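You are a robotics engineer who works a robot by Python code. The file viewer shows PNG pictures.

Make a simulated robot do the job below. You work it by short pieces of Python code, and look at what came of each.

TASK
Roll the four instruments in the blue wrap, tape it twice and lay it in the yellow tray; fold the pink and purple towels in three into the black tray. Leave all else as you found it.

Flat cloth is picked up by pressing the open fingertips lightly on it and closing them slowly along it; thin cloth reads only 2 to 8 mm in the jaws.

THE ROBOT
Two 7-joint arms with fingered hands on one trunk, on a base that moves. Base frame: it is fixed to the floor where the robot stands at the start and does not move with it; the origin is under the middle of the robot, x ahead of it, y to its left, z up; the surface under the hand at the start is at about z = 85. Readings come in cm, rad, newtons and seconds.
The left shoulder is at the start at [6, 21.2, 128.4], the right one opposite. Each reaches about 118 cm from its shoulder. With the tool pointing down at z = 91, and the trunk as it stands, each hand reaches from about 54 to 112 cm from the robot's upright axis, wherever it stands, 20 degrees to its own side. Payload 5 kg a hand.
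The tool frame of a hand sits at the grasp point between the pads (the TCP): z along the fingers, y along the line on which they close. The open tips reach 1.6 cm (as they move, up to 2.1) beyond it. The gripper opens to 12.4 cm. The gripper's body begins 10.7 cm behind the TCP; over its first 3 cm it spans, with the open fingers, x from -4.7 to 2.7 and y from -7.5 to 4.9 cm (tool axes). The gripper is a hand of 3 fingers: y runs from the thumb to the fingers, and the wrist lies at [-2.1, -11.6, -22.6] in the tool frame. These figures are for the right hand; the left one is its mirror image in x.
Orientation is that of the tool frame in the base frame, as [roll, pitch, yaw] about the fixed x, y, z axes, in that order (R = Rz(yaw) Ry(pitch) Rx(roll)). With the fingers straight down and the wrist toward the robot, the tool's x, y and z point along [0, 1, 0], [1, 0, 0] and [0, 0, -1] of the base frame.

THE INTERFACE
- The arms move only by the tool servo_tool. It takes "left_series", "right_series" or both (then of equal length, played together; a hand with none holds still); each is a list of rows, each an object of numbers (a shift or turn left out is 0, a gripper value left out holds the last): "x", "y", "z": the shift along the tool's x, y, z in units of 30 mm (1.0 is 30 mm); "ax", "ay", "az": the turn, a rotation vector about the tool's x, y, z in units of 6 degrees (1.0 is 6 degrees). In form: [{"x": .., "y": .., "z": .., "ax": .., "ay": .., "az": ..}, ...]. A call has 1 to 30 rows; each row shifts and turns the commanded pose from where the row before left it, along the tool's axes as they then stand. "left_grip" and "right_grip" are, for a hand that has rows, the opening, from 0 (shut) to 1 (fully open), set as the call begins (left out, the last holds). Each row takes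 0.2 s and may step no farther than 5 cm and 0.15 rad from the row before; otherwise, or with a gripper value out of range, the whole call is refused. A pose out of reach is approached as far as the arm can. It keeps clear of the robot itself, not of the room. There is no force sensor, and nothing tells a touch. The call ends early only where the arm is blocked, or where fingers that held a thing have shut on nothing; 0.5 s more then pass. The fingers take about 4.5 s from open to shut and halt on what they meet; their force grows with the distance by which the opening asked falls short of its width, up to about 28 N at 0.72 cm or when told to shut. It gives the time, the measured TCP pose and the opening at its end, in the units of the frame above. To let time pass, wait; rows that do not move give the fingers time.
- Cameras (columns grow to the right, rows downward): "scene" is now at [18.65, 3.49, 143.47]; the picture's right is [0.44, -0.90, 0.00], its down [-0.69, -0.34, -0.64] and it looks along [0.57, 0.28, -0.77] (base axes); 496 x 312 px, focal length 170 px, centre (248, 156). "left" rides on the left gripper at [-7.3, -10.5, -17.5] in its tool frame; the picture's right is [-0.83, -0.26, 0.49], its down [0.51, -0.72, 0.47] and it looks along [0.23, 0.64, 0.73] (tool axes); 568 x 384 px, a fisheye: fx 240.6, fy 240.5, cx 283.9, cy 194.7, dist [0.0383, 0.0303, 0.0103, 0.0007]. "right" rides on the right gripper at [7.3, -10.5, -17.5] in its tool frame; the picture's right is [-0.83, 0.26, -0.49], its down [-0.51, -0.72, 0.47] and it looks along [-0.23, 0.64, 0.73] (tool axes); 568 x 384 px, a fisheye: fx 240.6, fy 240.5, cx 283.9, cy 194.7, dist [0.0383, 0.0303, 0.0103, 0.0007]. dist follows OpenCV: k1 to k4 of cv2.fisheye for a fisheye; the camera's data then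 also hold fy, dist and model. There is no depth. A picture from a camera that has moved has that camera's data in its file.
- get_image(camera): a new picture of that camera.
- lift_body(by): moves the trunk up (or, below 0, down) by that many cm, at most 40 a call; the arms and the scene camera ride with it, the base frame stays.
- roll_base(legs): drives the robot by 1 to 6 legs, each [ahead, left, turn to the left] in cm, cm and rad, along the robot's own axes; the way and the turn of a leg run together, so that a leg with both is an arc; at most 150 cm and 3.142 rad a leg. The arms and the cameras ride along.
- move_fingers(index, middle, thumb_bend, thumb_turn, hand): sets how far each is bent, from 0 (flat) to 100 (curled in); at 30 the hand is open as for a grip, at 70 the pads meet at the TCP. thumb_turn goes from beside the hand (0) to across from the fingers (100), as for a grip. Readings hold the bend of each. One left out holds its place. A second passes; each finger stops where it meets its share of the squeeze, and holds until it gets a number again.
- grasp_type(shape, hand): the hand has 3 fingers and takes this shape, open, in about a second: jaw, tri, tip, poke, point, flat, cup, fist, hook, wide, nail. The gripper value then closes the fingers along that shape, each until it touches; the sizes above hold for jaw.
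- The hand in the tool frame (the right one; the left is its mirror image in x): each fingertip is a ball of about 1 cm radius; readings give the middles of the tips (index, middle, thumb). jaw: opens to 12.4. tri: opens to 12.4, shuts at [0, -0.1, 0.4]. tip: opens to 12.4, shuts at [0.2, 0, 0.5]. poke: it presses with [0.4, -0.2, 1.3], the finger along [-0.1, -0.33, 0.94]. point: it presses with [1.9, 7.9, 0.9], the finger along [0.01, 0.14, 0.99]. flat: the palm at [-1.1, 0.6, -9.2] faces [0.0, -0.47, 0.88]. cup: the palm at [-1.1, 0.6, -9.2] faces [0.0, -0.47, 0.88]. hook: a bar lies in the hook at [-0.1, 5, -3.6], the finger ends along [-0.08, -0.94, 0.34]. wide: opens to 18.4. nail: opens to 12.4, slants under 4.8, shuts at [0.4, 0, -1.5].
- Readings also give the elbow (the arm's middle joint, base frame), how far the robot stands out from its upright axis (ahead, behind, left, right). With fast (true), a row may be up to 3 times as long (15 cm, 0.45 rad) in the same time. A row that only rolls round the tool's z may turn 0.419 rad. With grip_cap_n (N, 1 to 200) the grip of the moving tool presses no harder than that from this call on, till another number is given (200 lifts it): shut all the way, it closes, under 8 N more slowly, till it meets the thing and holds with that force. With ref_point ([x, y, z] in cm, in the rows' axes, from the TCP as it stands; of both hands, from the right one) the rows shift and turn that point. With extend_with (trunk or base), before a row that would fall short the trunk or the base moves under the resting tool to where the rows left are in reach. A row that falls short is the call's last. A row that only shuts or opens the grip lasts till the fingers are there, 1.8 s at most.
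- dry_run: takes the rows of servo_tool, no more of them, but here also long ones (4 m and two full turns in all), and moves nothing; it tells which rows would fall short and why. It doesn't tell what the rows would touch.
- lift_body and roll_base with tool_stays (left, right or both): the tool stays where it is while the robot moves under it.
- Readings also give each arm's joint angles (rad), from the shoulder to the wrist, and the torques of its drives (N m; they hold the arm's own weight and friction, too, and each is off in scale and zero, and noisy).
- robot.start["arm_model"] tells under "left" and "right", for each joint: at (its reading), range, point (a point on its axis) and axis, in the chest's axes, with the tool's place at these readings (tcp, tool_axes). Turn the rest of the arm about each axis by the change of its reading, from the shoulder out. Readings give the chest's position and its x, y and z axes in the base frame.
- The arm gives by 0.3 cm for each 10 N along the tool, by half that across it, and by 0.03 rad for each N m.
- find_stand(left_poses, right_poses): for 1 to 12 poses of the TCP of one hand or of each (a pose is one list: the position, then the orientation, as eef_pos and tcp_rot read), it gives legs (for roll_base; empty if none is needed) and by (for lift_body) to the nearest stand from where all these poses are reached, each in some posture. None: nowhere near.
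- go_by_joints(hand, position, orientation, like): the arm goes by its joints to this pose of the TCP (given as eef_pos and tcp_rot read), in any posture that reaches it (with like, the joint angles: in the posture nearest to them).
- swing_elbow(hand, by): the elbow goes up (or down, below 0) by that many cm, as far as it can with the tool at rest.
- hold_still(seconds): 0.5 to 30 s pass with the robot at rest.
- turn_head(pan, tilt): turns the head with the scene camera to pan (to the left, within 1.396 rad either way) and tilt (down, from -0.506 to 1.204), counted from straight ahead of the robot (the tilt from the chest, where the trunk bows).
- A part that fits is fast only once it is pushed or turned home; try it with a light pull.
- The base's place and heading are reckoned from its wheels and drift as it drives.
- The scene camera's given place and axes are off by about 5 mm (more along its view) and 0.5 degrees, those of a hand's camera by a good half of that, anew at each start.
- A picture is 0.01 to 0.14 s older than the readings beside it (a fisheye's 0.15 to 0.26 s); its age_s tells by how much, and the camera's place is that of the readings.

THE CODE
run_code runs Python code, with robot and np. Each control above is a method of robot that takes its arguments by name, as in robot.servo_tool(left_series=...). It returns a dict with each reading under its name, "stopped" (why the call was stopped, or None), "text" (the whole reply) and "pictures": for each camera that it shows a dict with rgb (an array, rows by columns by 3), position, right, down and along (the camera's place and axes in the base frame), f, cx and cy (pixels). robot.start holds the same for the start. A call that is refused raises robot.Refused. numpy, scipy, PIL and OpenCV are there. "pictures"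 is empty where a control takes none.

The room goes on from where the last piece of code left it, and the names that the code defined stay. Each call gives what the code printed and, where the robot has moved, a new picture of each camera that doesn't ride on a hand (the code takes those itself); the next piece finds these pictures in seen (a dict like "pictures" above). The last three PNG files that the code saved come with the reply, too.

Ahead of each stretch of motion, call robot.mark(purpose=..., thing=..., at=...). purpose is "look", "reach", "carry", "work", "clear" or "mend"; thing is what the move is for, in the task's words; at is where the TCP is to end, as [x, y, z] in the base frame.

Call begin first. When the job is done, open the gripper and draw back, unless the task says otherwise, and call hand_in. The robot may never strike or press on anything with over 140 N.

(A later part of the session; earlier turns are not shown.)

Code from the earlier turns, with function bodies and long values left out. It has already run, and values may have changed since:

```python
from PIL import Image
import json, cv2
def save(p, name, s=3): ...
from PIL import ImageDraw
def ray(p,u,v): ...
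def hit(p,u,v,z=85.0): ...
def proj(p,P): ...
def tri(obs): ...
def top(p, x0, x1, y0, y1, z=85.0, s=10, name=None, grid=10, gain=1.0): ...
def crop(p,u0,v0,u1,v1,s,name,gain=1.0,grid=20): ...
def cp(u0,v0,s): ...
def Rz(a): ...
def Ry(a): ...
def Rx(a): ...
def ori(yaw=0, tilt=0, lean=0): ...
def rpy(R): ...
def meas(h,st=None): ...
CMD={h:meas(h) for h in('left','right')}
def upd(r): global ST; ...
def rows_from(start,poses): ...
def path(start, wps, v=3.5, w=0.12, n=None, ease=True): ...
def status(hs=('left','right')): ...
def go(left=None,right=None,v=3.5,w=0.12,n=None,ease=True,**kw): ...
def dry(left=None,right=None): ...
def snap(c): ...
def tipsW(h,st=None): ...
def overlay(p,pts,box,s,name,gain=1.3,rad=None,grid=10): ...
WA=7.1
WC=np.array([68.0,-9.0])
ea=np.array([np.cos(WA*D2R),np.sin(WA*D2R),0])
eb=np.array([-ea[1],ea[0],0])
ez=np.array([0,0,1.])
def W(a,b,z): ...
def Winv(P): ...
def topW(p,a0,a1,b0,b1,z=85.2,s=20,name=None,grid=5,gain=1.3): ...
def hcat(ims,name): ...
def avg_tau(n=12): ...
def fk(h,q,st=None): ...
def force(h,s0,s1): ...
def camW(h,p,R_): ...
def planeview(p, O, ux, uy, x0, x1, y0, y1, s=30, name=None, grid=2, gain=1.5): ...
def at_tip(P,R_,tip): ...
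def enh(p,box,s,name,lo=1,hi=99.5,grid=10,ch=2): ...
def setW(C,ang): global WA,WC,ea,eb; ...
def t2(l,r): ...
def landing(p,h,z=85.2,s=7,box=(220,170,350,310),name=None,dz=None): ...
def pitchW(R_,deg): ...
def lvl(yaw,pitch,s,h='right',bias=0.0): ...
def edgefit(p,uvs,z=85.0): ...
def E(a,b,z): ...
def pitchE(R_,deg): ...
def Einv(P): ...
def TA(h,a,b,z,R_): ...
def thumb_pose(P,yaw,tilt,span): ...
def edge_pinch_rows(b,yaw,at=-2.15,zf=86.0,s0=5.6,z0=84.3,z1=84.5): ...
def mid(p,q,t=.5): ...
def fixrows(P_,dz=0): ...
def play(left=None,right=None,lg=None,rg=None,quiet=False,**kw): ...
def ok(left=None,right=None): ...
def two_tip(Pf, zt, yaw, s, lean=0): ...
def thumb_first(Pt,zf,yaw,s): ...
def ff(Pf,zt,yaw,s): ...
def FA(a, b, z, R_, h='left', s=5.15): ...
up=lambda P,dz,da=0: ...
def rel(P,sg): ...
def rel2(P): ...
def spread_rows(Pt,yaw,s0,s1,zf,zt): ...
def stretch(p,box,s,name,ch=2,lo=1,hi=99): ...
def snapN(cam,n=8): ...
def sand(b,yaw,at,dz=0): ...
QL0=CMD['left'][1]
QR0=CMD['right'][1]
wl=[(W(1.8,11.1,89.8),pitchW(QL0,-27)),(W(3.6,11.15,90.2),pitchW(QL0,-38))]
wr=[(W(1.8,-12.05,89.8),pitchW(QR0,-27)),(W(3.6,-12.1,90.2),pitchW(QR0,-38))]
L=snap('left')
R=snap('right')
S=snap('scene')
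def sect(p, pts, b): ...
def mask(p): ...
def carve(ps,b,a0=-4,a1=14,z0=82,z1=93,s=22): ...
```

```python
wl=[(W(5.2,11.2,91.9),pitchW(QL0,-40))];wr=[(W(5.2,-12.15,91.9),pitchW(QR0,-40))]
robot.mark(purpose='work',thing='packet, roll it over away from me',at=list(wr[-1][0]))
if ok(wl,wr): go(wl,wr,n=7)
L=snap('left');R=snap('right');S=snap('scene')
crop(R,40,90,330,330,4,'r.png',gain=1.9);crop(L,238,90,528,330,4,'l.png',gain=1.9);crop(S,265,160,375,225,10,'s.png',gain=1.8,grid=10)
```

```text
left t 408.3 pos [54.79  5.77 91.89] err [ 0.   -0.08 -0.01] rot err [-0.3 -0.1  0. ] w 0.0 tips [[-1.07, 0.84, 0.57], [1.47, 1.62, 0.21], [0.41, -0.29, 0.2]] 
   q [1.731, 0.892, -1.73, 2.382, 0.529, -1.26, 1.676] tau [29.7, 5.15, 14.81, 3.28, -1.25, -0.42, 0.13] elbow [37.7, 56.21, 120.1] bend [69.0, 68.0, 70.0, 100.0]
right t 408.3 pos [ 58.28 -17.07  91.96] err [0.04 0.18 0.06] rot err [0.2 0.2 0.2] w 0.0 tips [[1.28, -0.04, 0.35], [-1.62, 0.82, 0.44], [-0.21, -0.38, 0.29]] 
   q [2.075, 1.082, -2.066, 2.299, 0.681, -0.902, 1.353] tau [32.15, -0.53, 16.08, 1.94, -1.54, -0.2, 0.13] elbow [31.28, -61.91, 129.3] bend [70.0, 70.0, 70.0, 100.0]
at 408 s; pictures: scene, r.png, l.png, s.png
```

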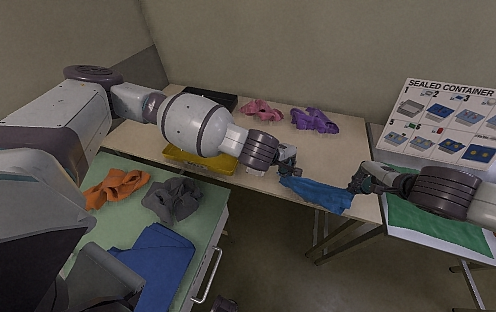

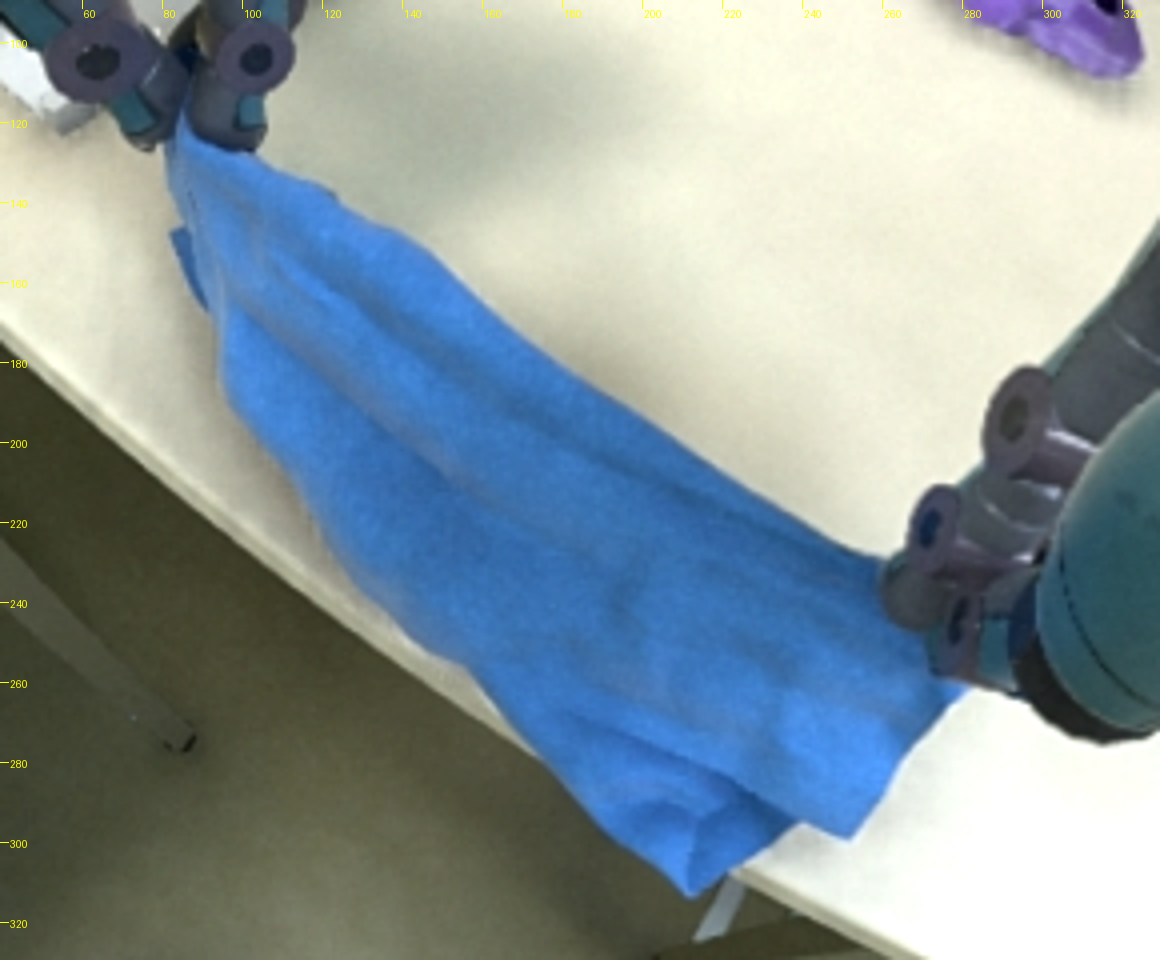

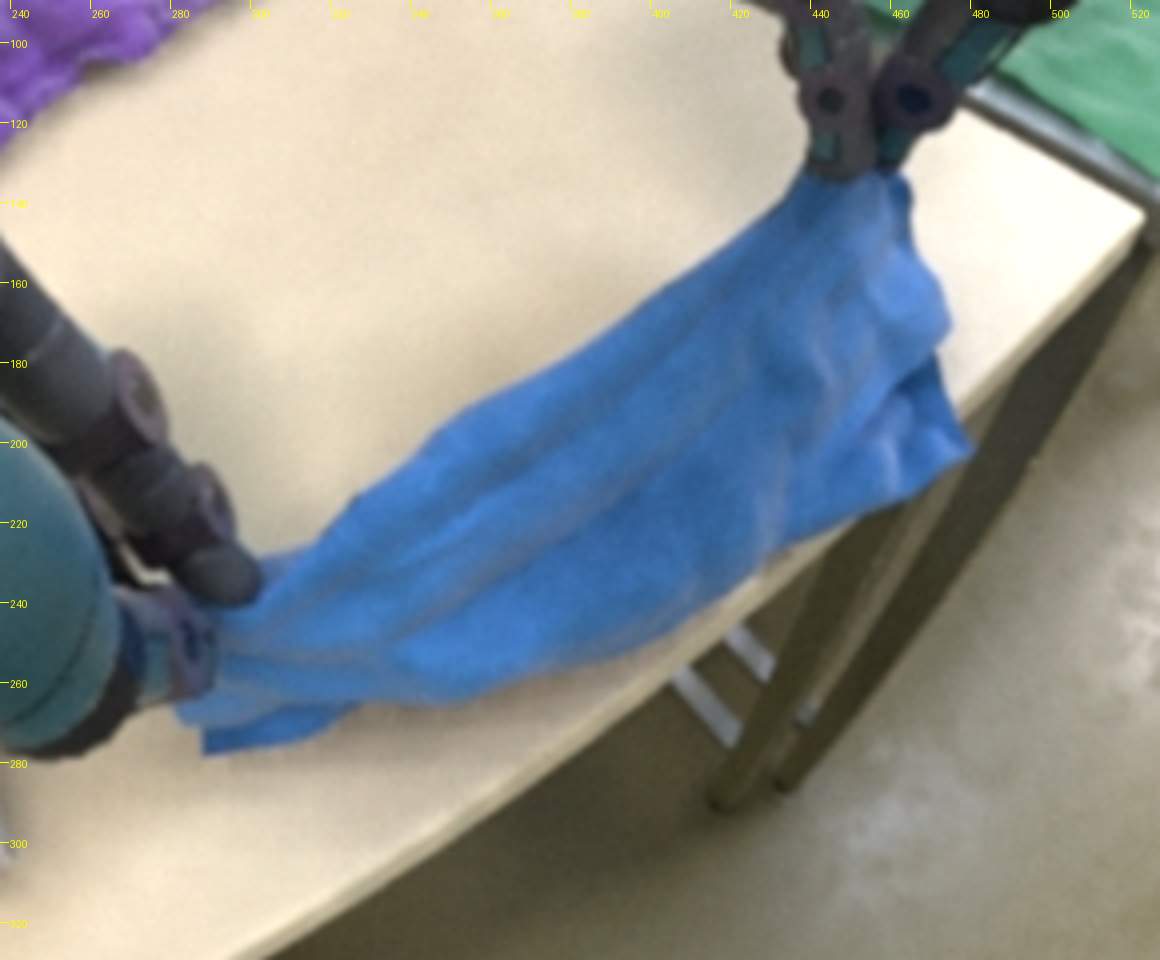

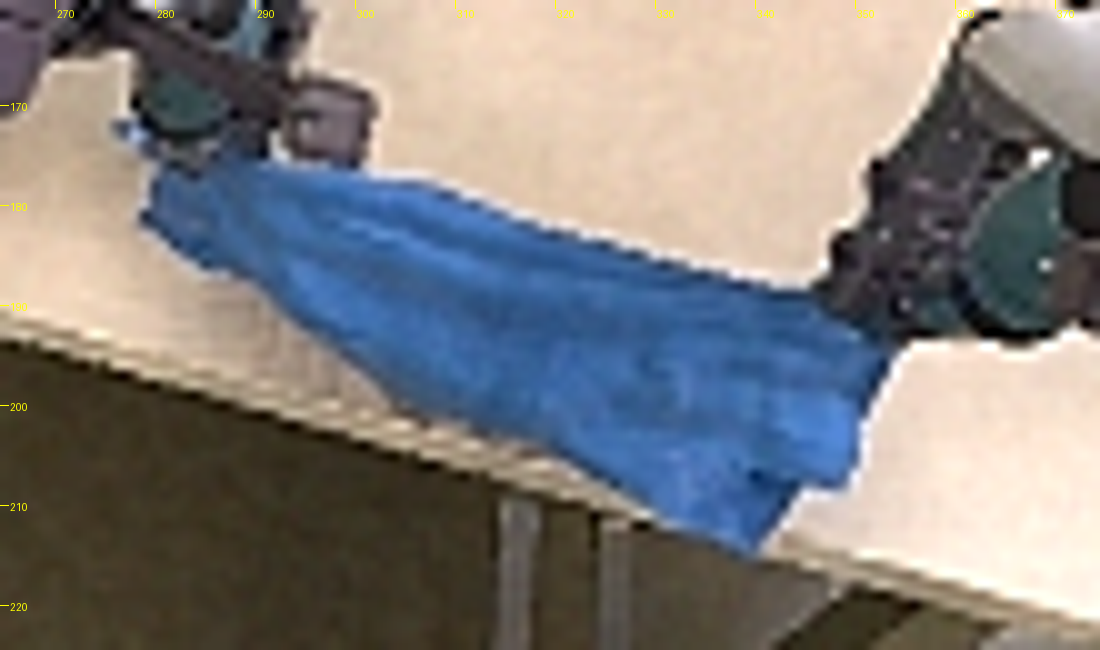

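```python
for n,l,r in [('inner fold end',(480,203),(212,313)),('curtain corner R',(475,172),(252,299)),('inner side/curtain',(471,178),(240,295)),('curtain corner L',(288,278),(82,147)),('bump',(463,190),(208,291)),('near bdry',(436,225),(160,259)),('near bdry2',(355,265),(96,187))]:print(n,t2(l,r))
La=snapN('left',3);Ra=snapN('right',3)
stretch(Ra,(60,100,300,330),5,'r.png');stretch(La,(270,120,500,300),5,'l.png')
hcat([topW(L,-6,14,-18,18,85.6,20,gain=1.6),topW(R,-6,14,-18,18,85.6,20,gain=1.6)],'t.png')
```

```text
inner fold end (array([-1.95, -9.69, 85.2 ]), array([0.12, 0.12]))
curtain corner R (array([  1.12, -12.59,  85.74]), array([0.05, 0.05]))
inner side/curtain (array([  0.85, -11.26,  85.93]), array([0.06, 0.06]))
curtain corner L (array([ 4.36, 12.89, 86.62]), array([0.07, 0.07]))
bump (array([-0.28, -8.18, 87.05]), array([0.45, 0.45]))
near bdry (array([-0.55, -2.8 , 86.74]), array([0.03, 0.03]))
near bdry2 (array([ 1.09,  6.6 , 87.97]), array([0.07, 0.07]))
at 408 s; pictures: r.png, l.png, t.png
```

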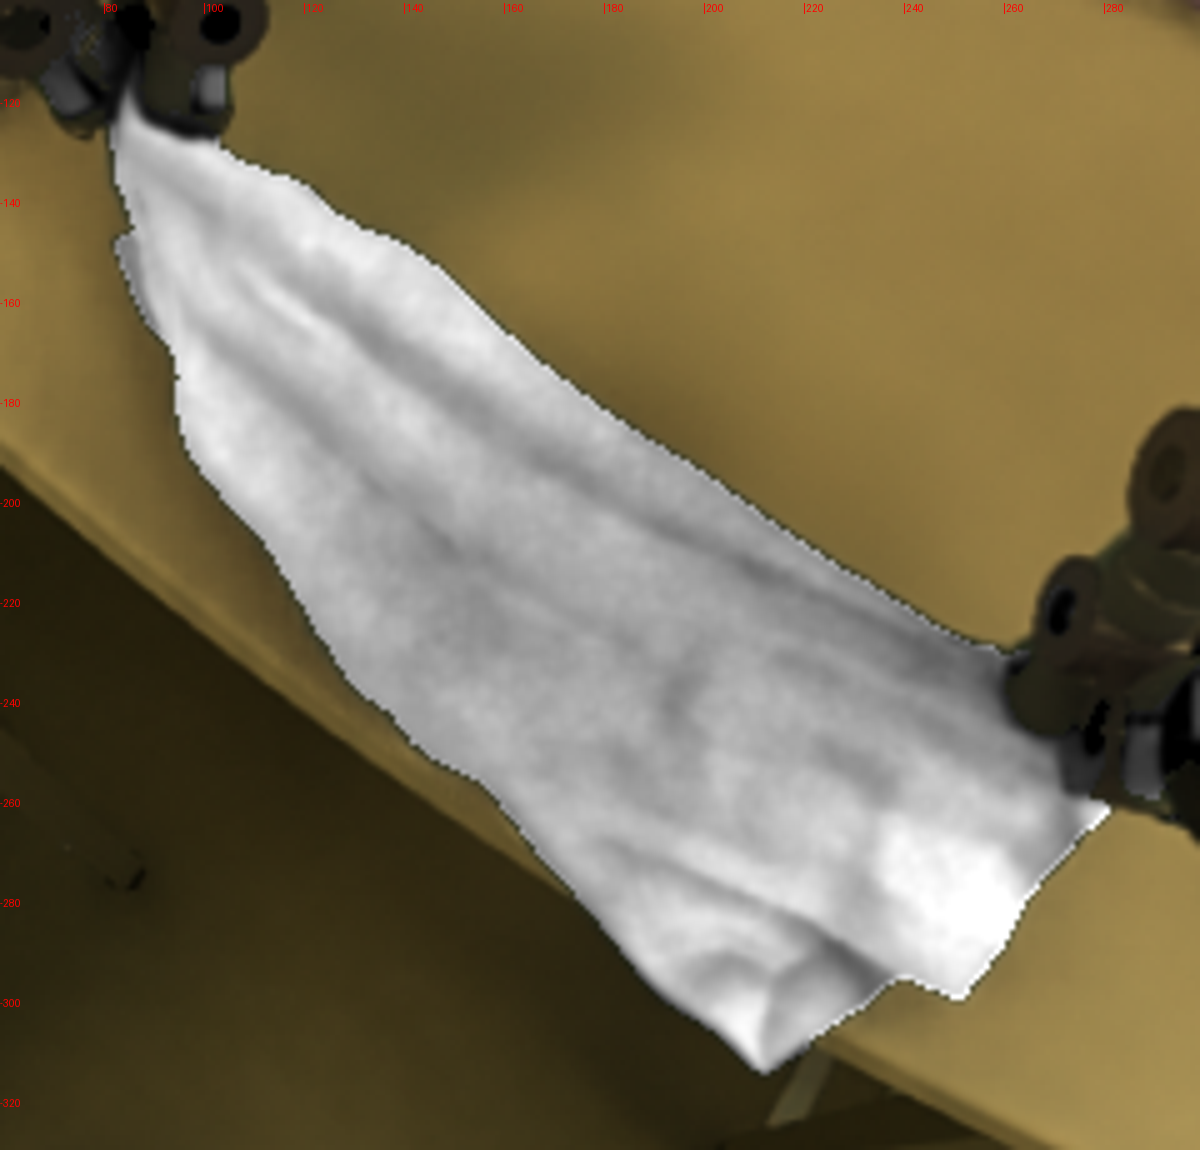

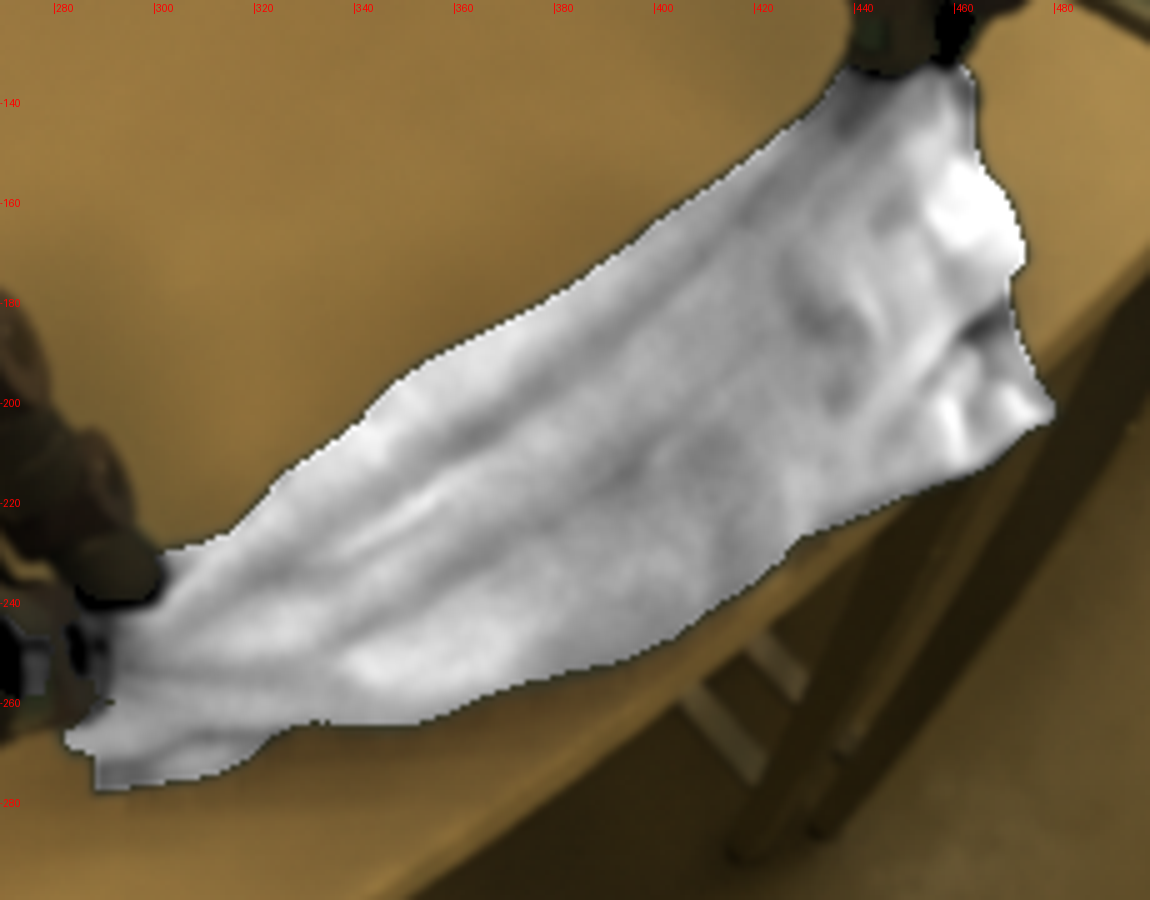

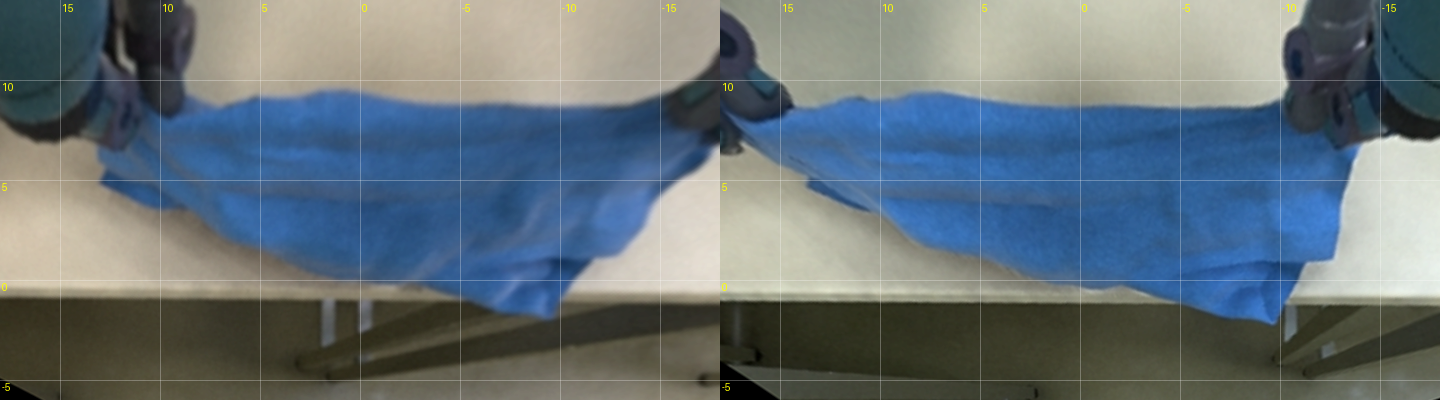

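```python
wl=[(W(4.7,10.5,90.8),pitchW(QL0,-36)),(W(4.2,9.9,89.6),pitchW(QL0,-32))]
wr=[(W(6.7,-12.7,89.6),pitchW(QR0,-40)),(W(7.6,-13.1,87.2),pitchW(QR0,-42))]
robot.mark(purpose='mend',thing='packet, right end',at=list(wr[-1][0]))
if ok(wl,wr): go(wl,wr,n=10)
r1=CMD['right']
play(right=[up(r1,z,a) for z,a in [(0.1,0),(0.3,0),(0.6,0),(1.0,0),(1.5,-0.2),(2.1,-0.6),(2.6,-1.2)]],rg=0.24)
L=snap('left');R=snap('right');S=snap('scene')
crop(R,20,90,330,350,4,'r.png',gain=1.9);crop(L,238,90,528,330,4,'l.png',gain=1.9)
hcat([topW(L,-6,14,-18,18,85.6,20,gain=1.6),topW(R,-6,14,-18,18,85.6,20,gain=1.6)],'t.png')
```

```text
left t 410.8 pos [54.03  4.35 89.59] err [ 0.04 -0.06 -0.01] rot err [-0.1  0.2 -0.1] w 0.0 tips [[-1.07, 0.84, 0.57], [1.47, 1.62, 0.21], [0.41, -0.29, 0.2]] 
   q [1.655, 0.841, -1.782, 2.407, 0.269, -1.347, 1.747] tau [27.15, 5.97, 13.74, 5.9, -0.93, -0.86, 0.05] elbow [38.5, 54.48, 116.88] bend [68.0, 68.0, 70.0, 100.0]
right t 410.8 pos [ 60.7  -17.63  87.34] err [-0.05  0.2   0.14] rot err [ 0.2 -0.1  0. ] w 0.0 tips [[1.28, -0.04, 0.35], [-1.62, 0.82, 0.44], [-0.21, -0.38, 0.29]] 
   q [2.018, 1.031, -2.087, 2.187, 0.665, -0.833, 1.346] tau [33.35, 0.87, 15.71, -0.61, -2.01, -0.63, -0.08] elbow [33.31, -60.59, 127.89] bend [71.0, 70.0, 70.0, 100.0]
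right t 412.6 pos [ 59.61 -18.03  89.85] err [ 0.04 -0.02  0.05] rot err [-0.  -0.3 -0.1] w 2.89 tips [[0.78, 2.31, 0.46], [-1.61, 2.44, 0.49], [-0.02, -2.65, 0.37]] 
   q [2.072, 1.063, -2.094, 2.239, 0.7, -0.864, 1.332] tau [31.98, -2.65, 16.23, 3.43, -0.88, 0.38, 0.26] elbow [32.1, -61.4, 129.1] bend [60.0, 61.0, 60.0, 100.0]
at 413 s; pictures: scene, r.png, l.png, t.png
```

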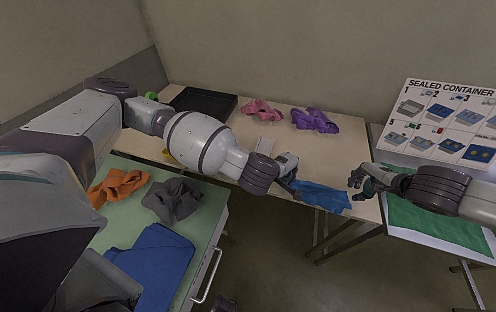

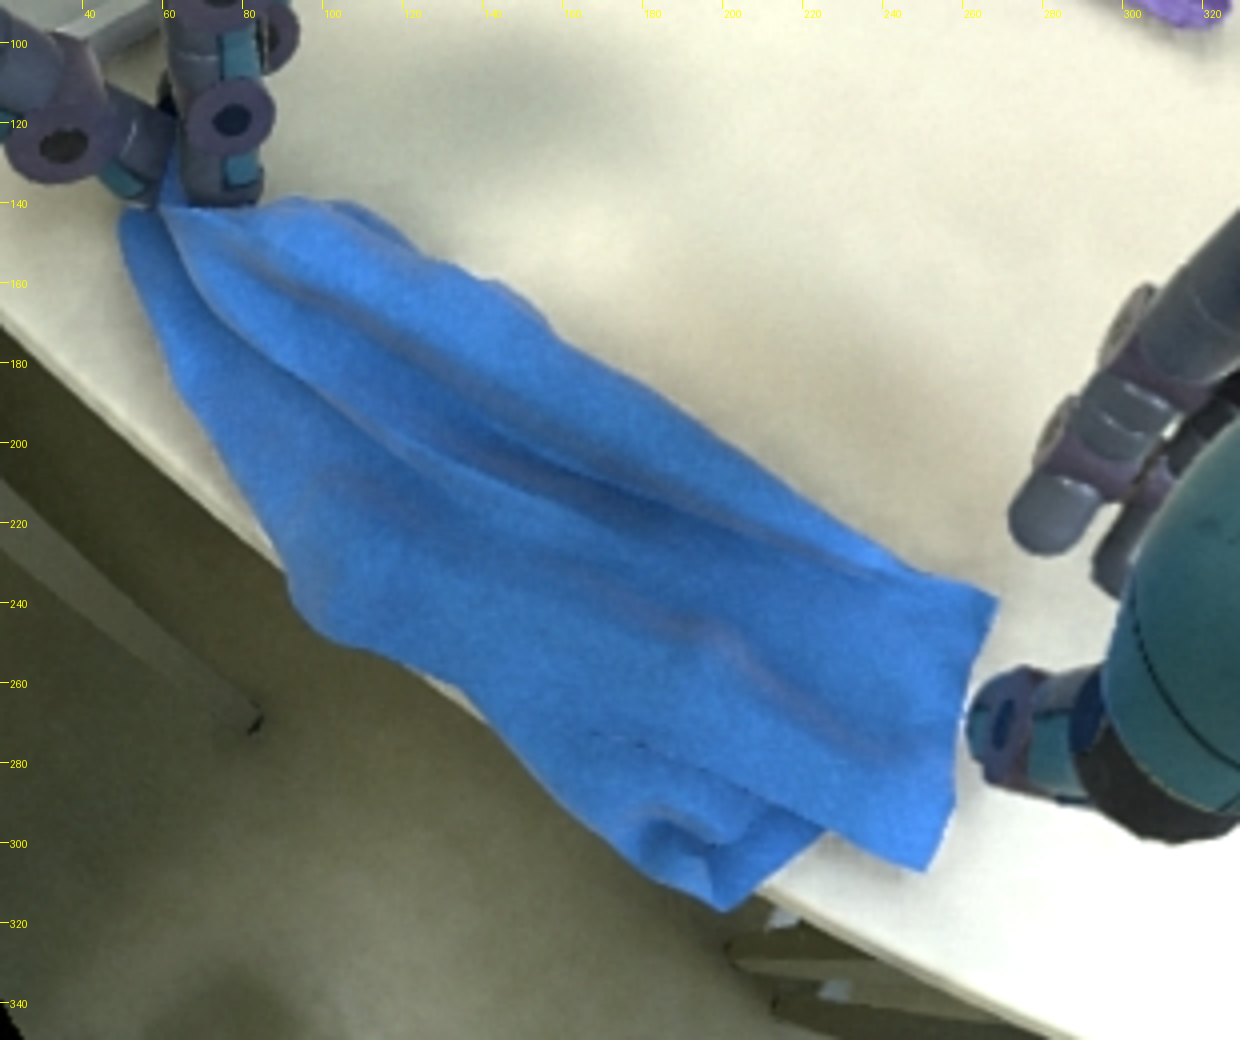

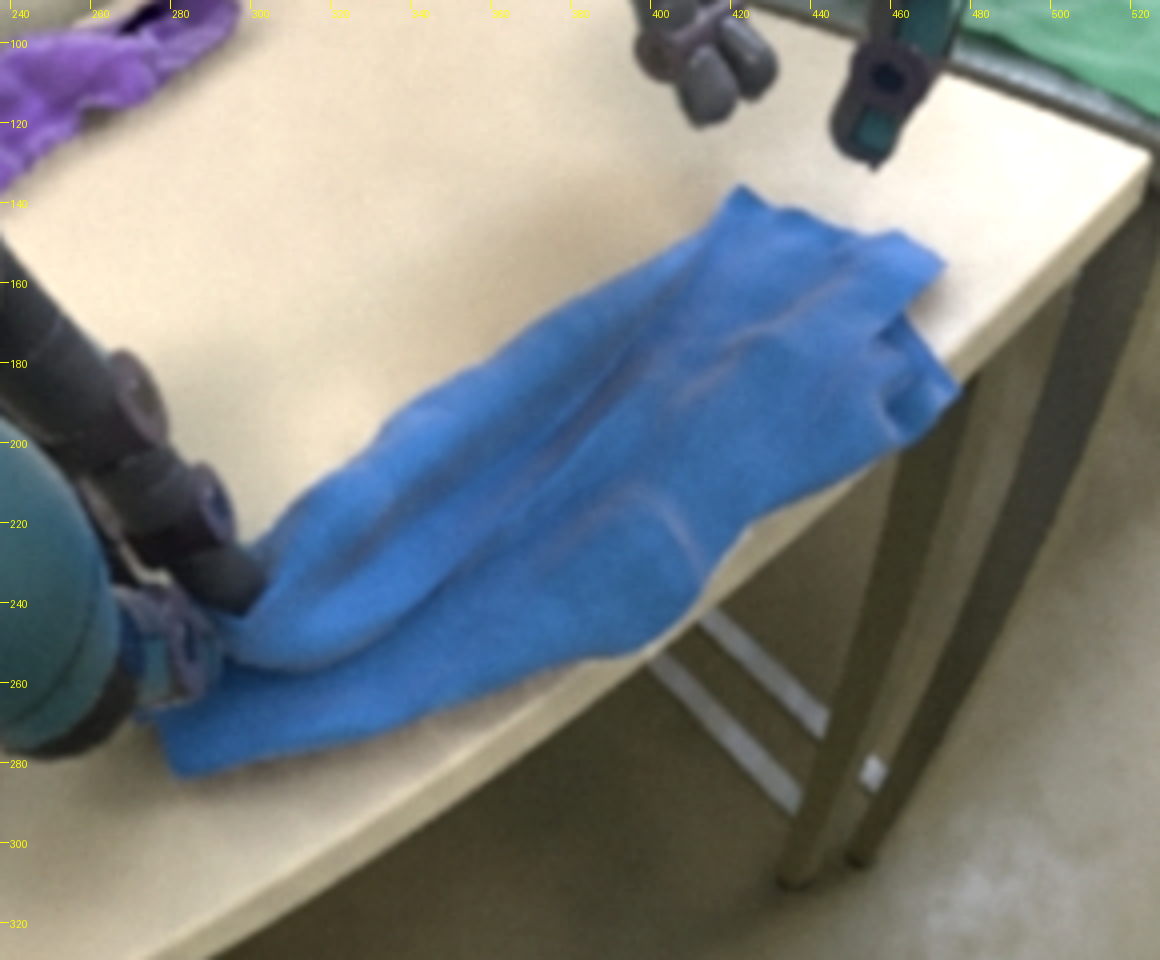

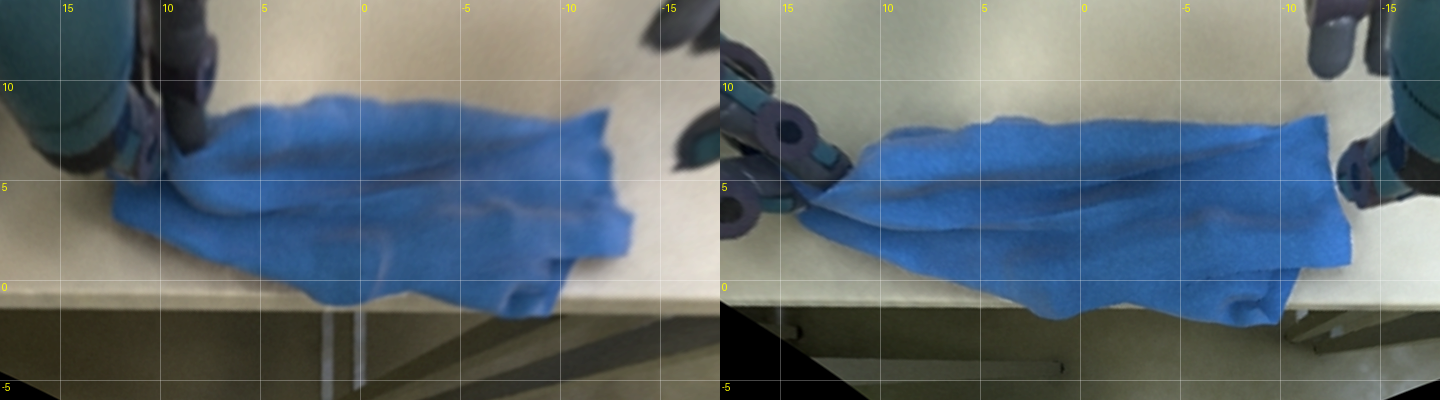

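```python
status()
L=snap('left'); R=snap('right'); S=snap('scene')
save(L,'L.png',2); save(R,'R.png',2); save(S,'S.png',2)
```

```text
left t 412.6 pos [53.95  4.45 89.63] err [-0.04  0.04  0.03] rot err [ 0.   0.1 -0.1] w 0.0 tips [[-1.07, 0.84, 0.57], [1.61, 1.6, 0.2], [0.41, -0.29, 0.2]] 
   q [1.656, 0.845, -1.782, 2.41, 0.269, -1.347, 1.745] tau [28.68, 3.75, 13.74, 4.82, -1.29, -0.04, 0.26] elbow [38.51, 54.61, 116.89] bend [69.0, 68.0, 70.0, 100.0]
right t 412.6 pos [ 59.61 -18.03  89.85] err [ 0.04 -0.02  0.05] rot err [-0.  -0.3 -0.1] w 2.89 tips [[0.78, 2.31, 0.46], [-1.61, 2.44, 0.49], [-0.02, -2.65, 0.37]] 
   q [2.072, 1.063, -2.094, 2.239, 0.7, -0.864, 1.332] tau [31.98, -2.65, 16.23, 3.43, -0.88, 0.38, 0.26] elbow [32.1, -61.4, 129.1] bend [60.0, 61.0, 60.0, 100.0]
at 413 s; pictures: L.png, R.png, S.png
```

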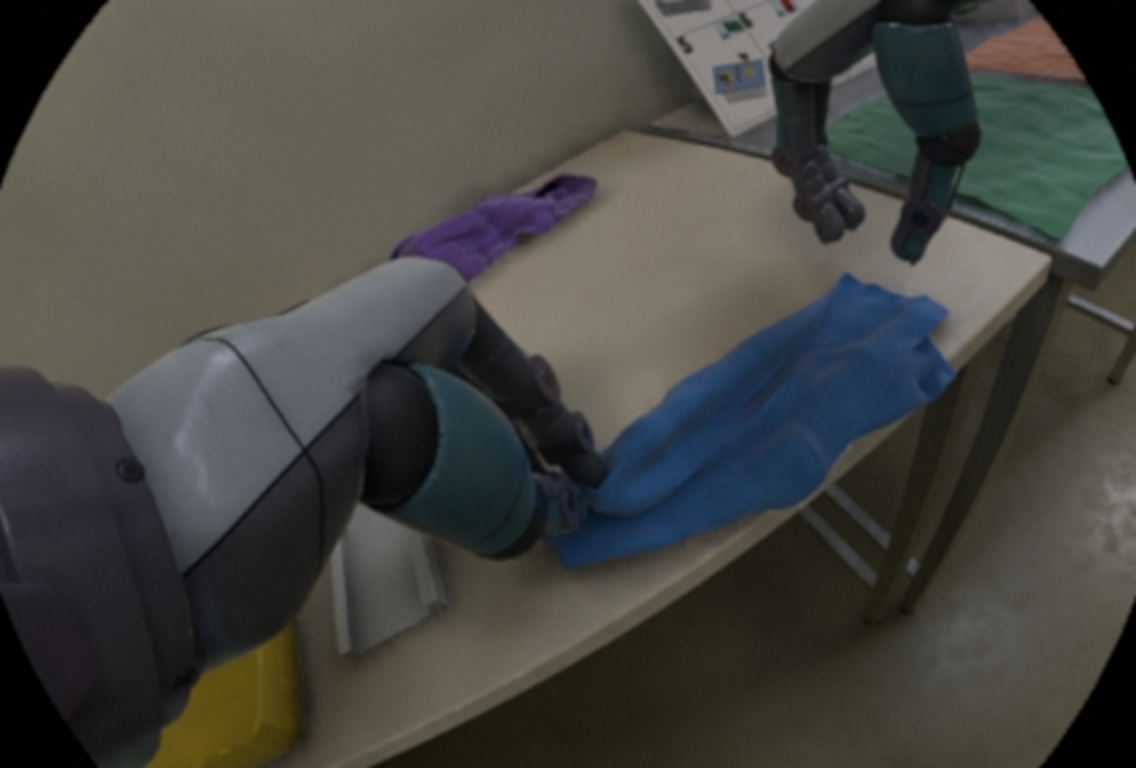

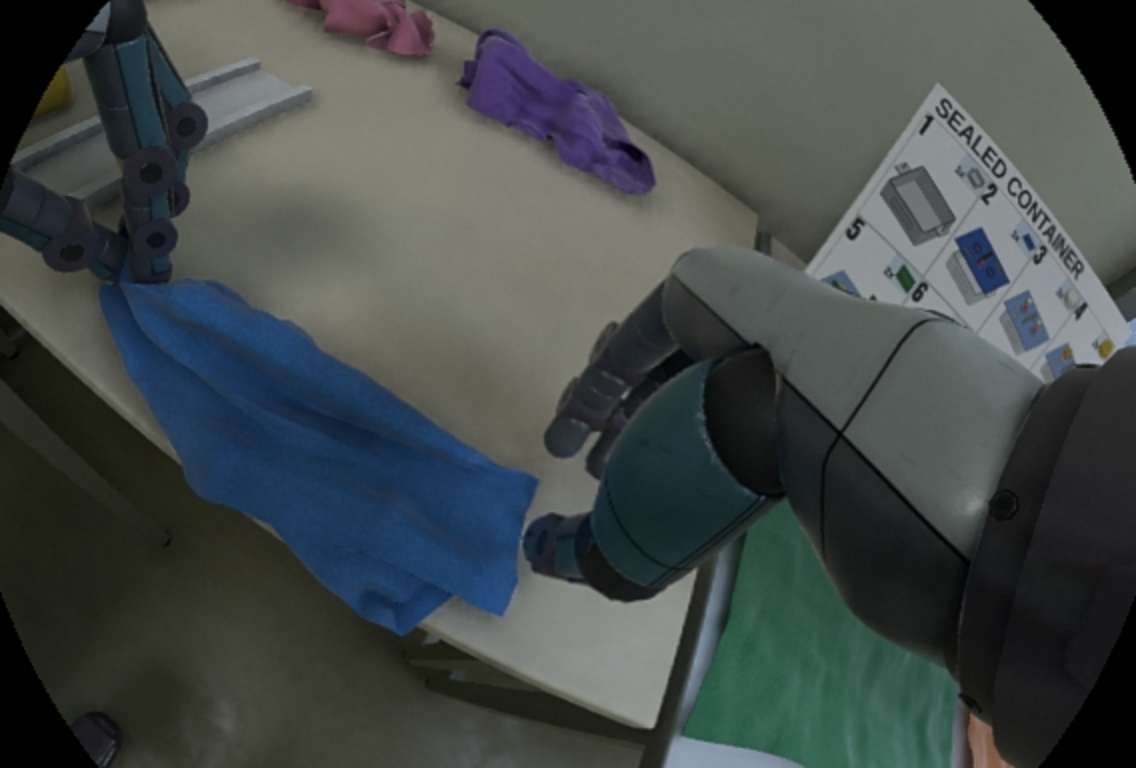

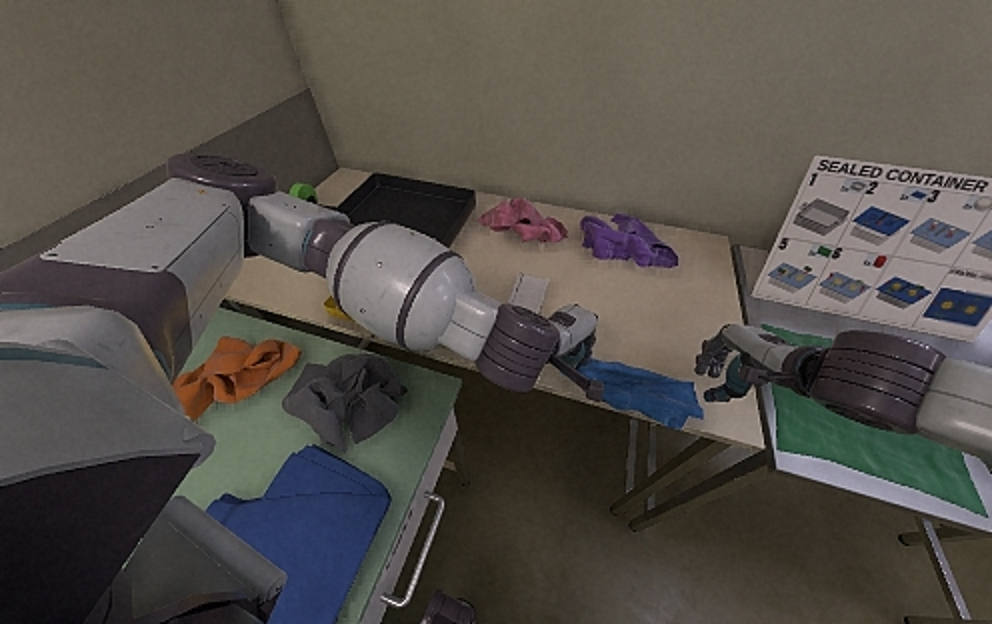

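```python
L=snapN('left',6); R=snapN('right',6)
a=topW(R,-6,12,-18,14,85.3,34,'tR.png',2,1.7)
b=topW(L,-6,12,-18,14,85.3,34,'tL.png',2,1.7)
```

```text
at 413 s; pictures: tR.png, tL.png
```

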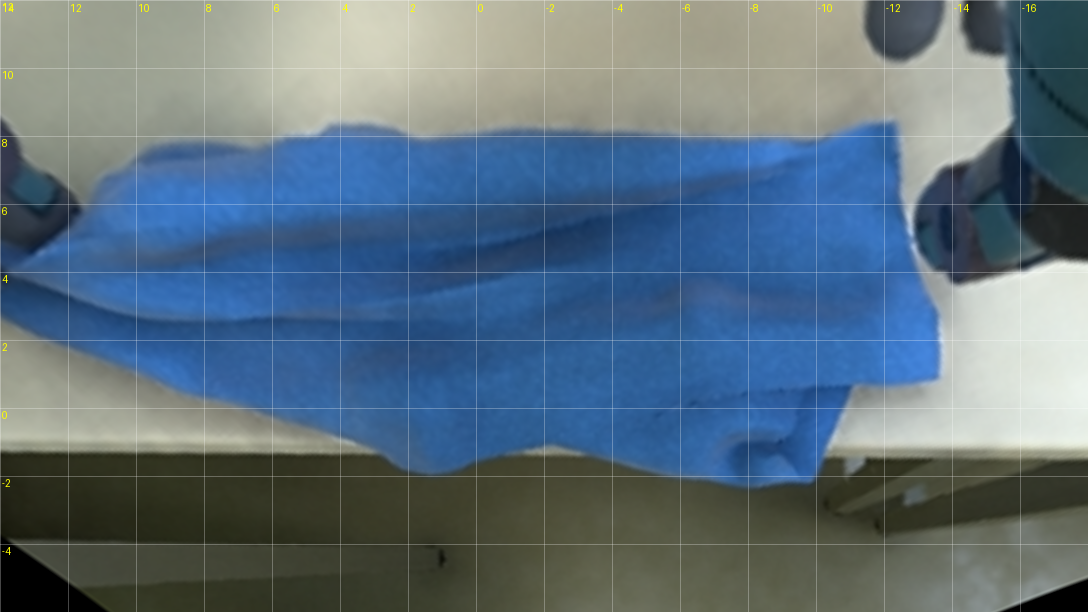

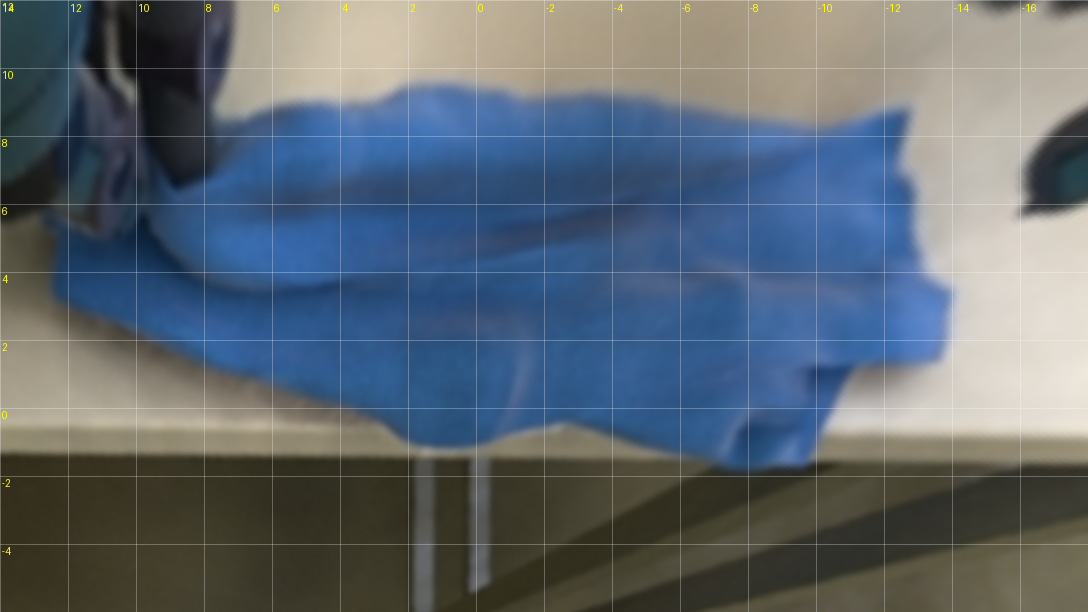

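```python
L=snapN('left',12); R=snapN('right',12)
stretch(R,(100,170,290,330),6,'sR.png')
stretch(L,(350,125,490,265),7,'sL.png')
```

```text
at 413 s; pictures: sR.png, sL.png
```

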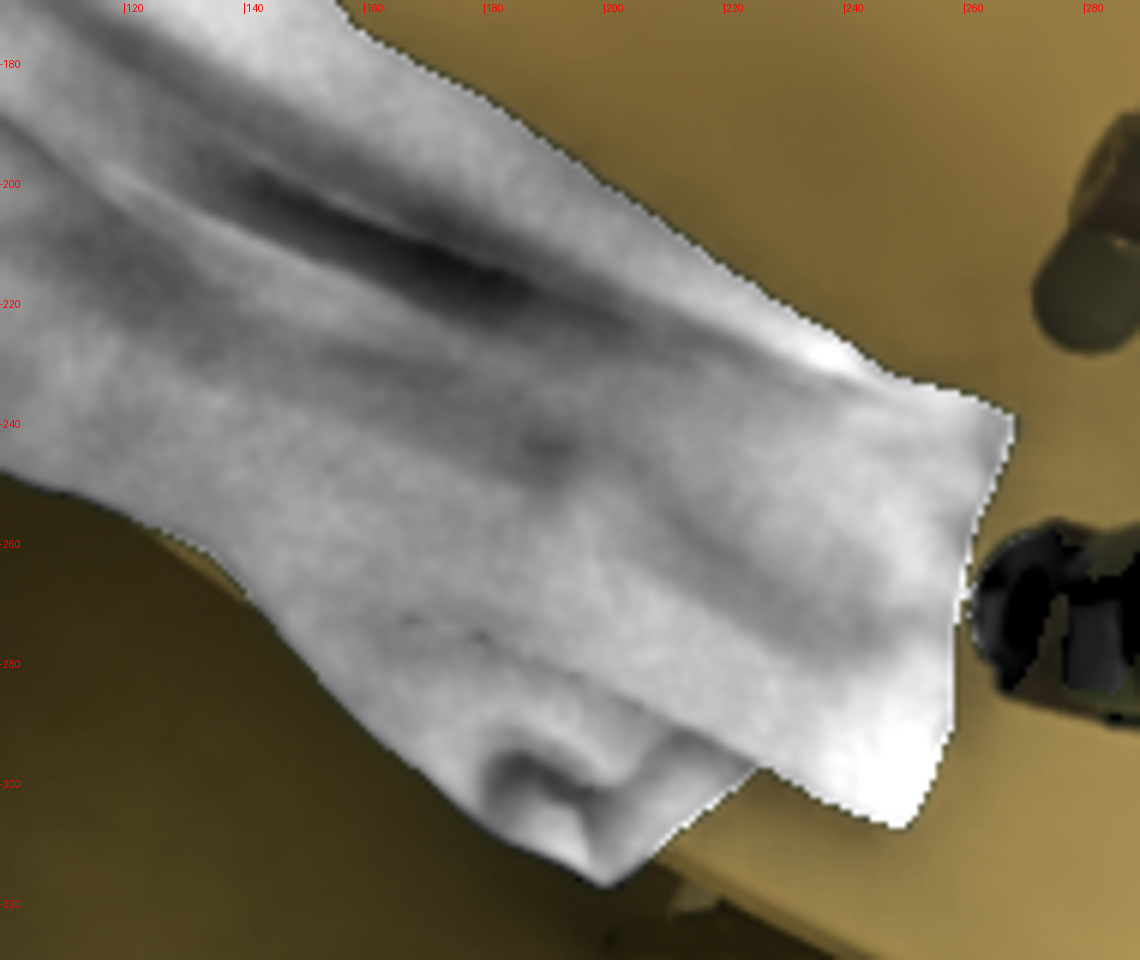

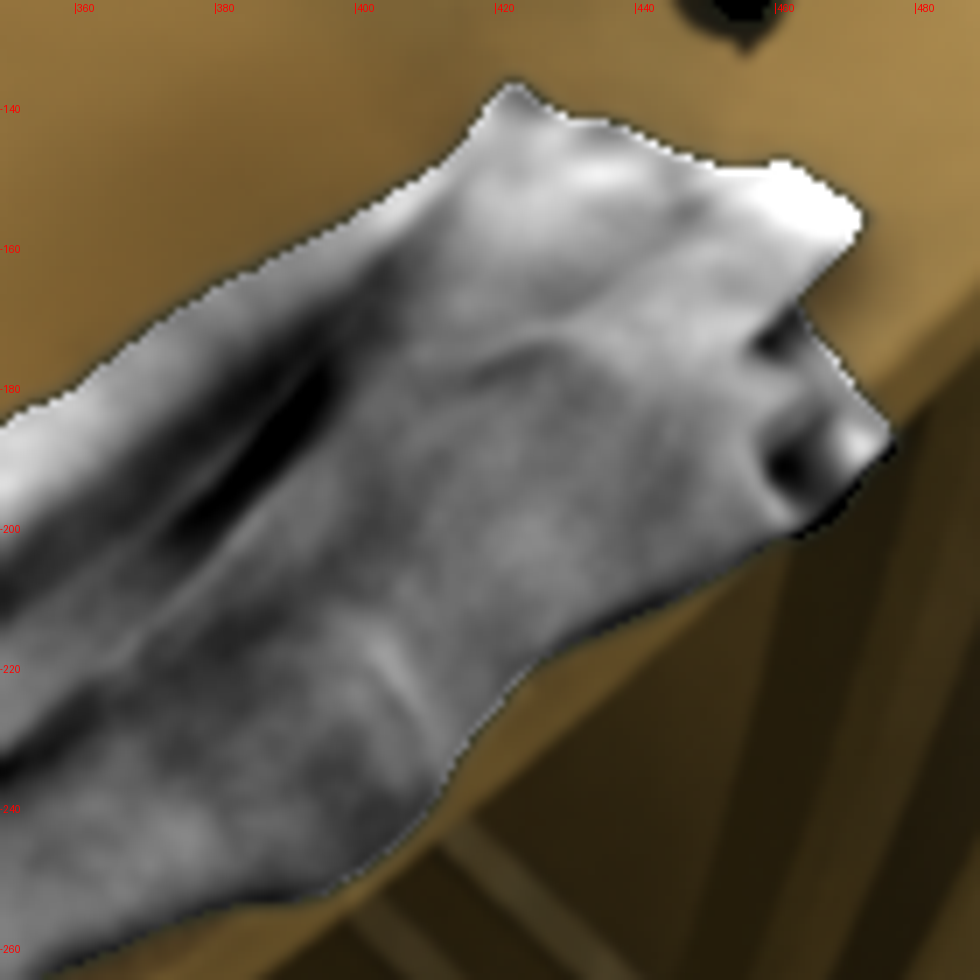

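```python
S1=sand(-13.45,WA+7,-2.05)
def tipsAt(P,s,h='right'):
    sg=1 if h=='right' else -1
    T=np.array([[0.8*sg,s/2-0.12,0.48],[-1.6*sg,s/2,0.5],[0,-s/2-0.1,0.37]])
    return np.array([Winv(P[0]+P[1]@t) for t in T]).round(2)
print(tipsAt(S1[0],5.0)); print(tipsAt(S1[-1],2.2))
wp=[up(S1[0],3.2,-0.2),up(S1[0],1.2)]
robot.mark(purpose='mend',thing='blue wrap',at=list(map(float,S1[0][0])))
print(ok(None,path(CMD['right'],wp+[S1[0]]+S1[1:],3,0.12)))
r=go(right=wp,v=2.5)
status(('right',))
R=snapN('right',6);L=snapN('left',6)
landing(R,'right',85.2,7,(200,170,340,300),'lR.png')
print([Winv(t).round(2) for t in tipsW('right')])
crop(L,400,110,520,230,7,'cL.png',gain=1.6)
```

```text
[[  2.14 -12.13  85.92]
 [  2.54 -14.5   85.96]
 [ -2.17 -13.46  83.66]]
[[-4.500e-01 -1.245e+01  8.623e+01]
 [-5.000e-02 -1.482e+01  8.629e+01]
 [-2.080e+00 -1.345e+01  8.490e+01]]
True
right t 414.4 pos [ 53.29 -19.03  86.42] err [0.11 0.04 0.  ] rot err [-0.  -0.2  0.2] w 2.89 tips [[0.78, 2.31, 0.46], [-1.63, 2.58, 0.5], [-0.02, -2.65, 0.37]] 
   q [1.667, 1.218, -2.101, 2.416, -0.469, -1.009, 1.808] tau [22.99, 4.88, 12.08, 12.05, -2.06, -0.06, 0.31] elbow [23.98, -64.99, 120.82] bend [60.0, 61.0, 61.0, 100.0]
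right t 414.4 pos [ 53.29 -19.03  86.42] err [0.11 0.04 0.  ] rot err [-0.  -0.2  0.2] w 2.89 tips [[0.78, 2.31, 0.46], [-1.63, 2.58, 0.5], [-0.02, -2.65, 0.37]] 
   q [1.667, 1.218, -2.101, 2.416, -0.469, -1.009, 1.808] tau [22.99, 4.88, 12.08, 12.05, -2.06, -0.06, 0.31] elbow [23.98, -64.99, 120.82] bend [60.0, 61.0, 61.0, 100.0]
[array([  2.18, -12.13,  87.11]), array([  2.73, -14.49,  87.21]), array([ -2.09, -13.47,  84.83])]
at 414 s; pictures: scene, tmp.png, lR.png, cL.png
```

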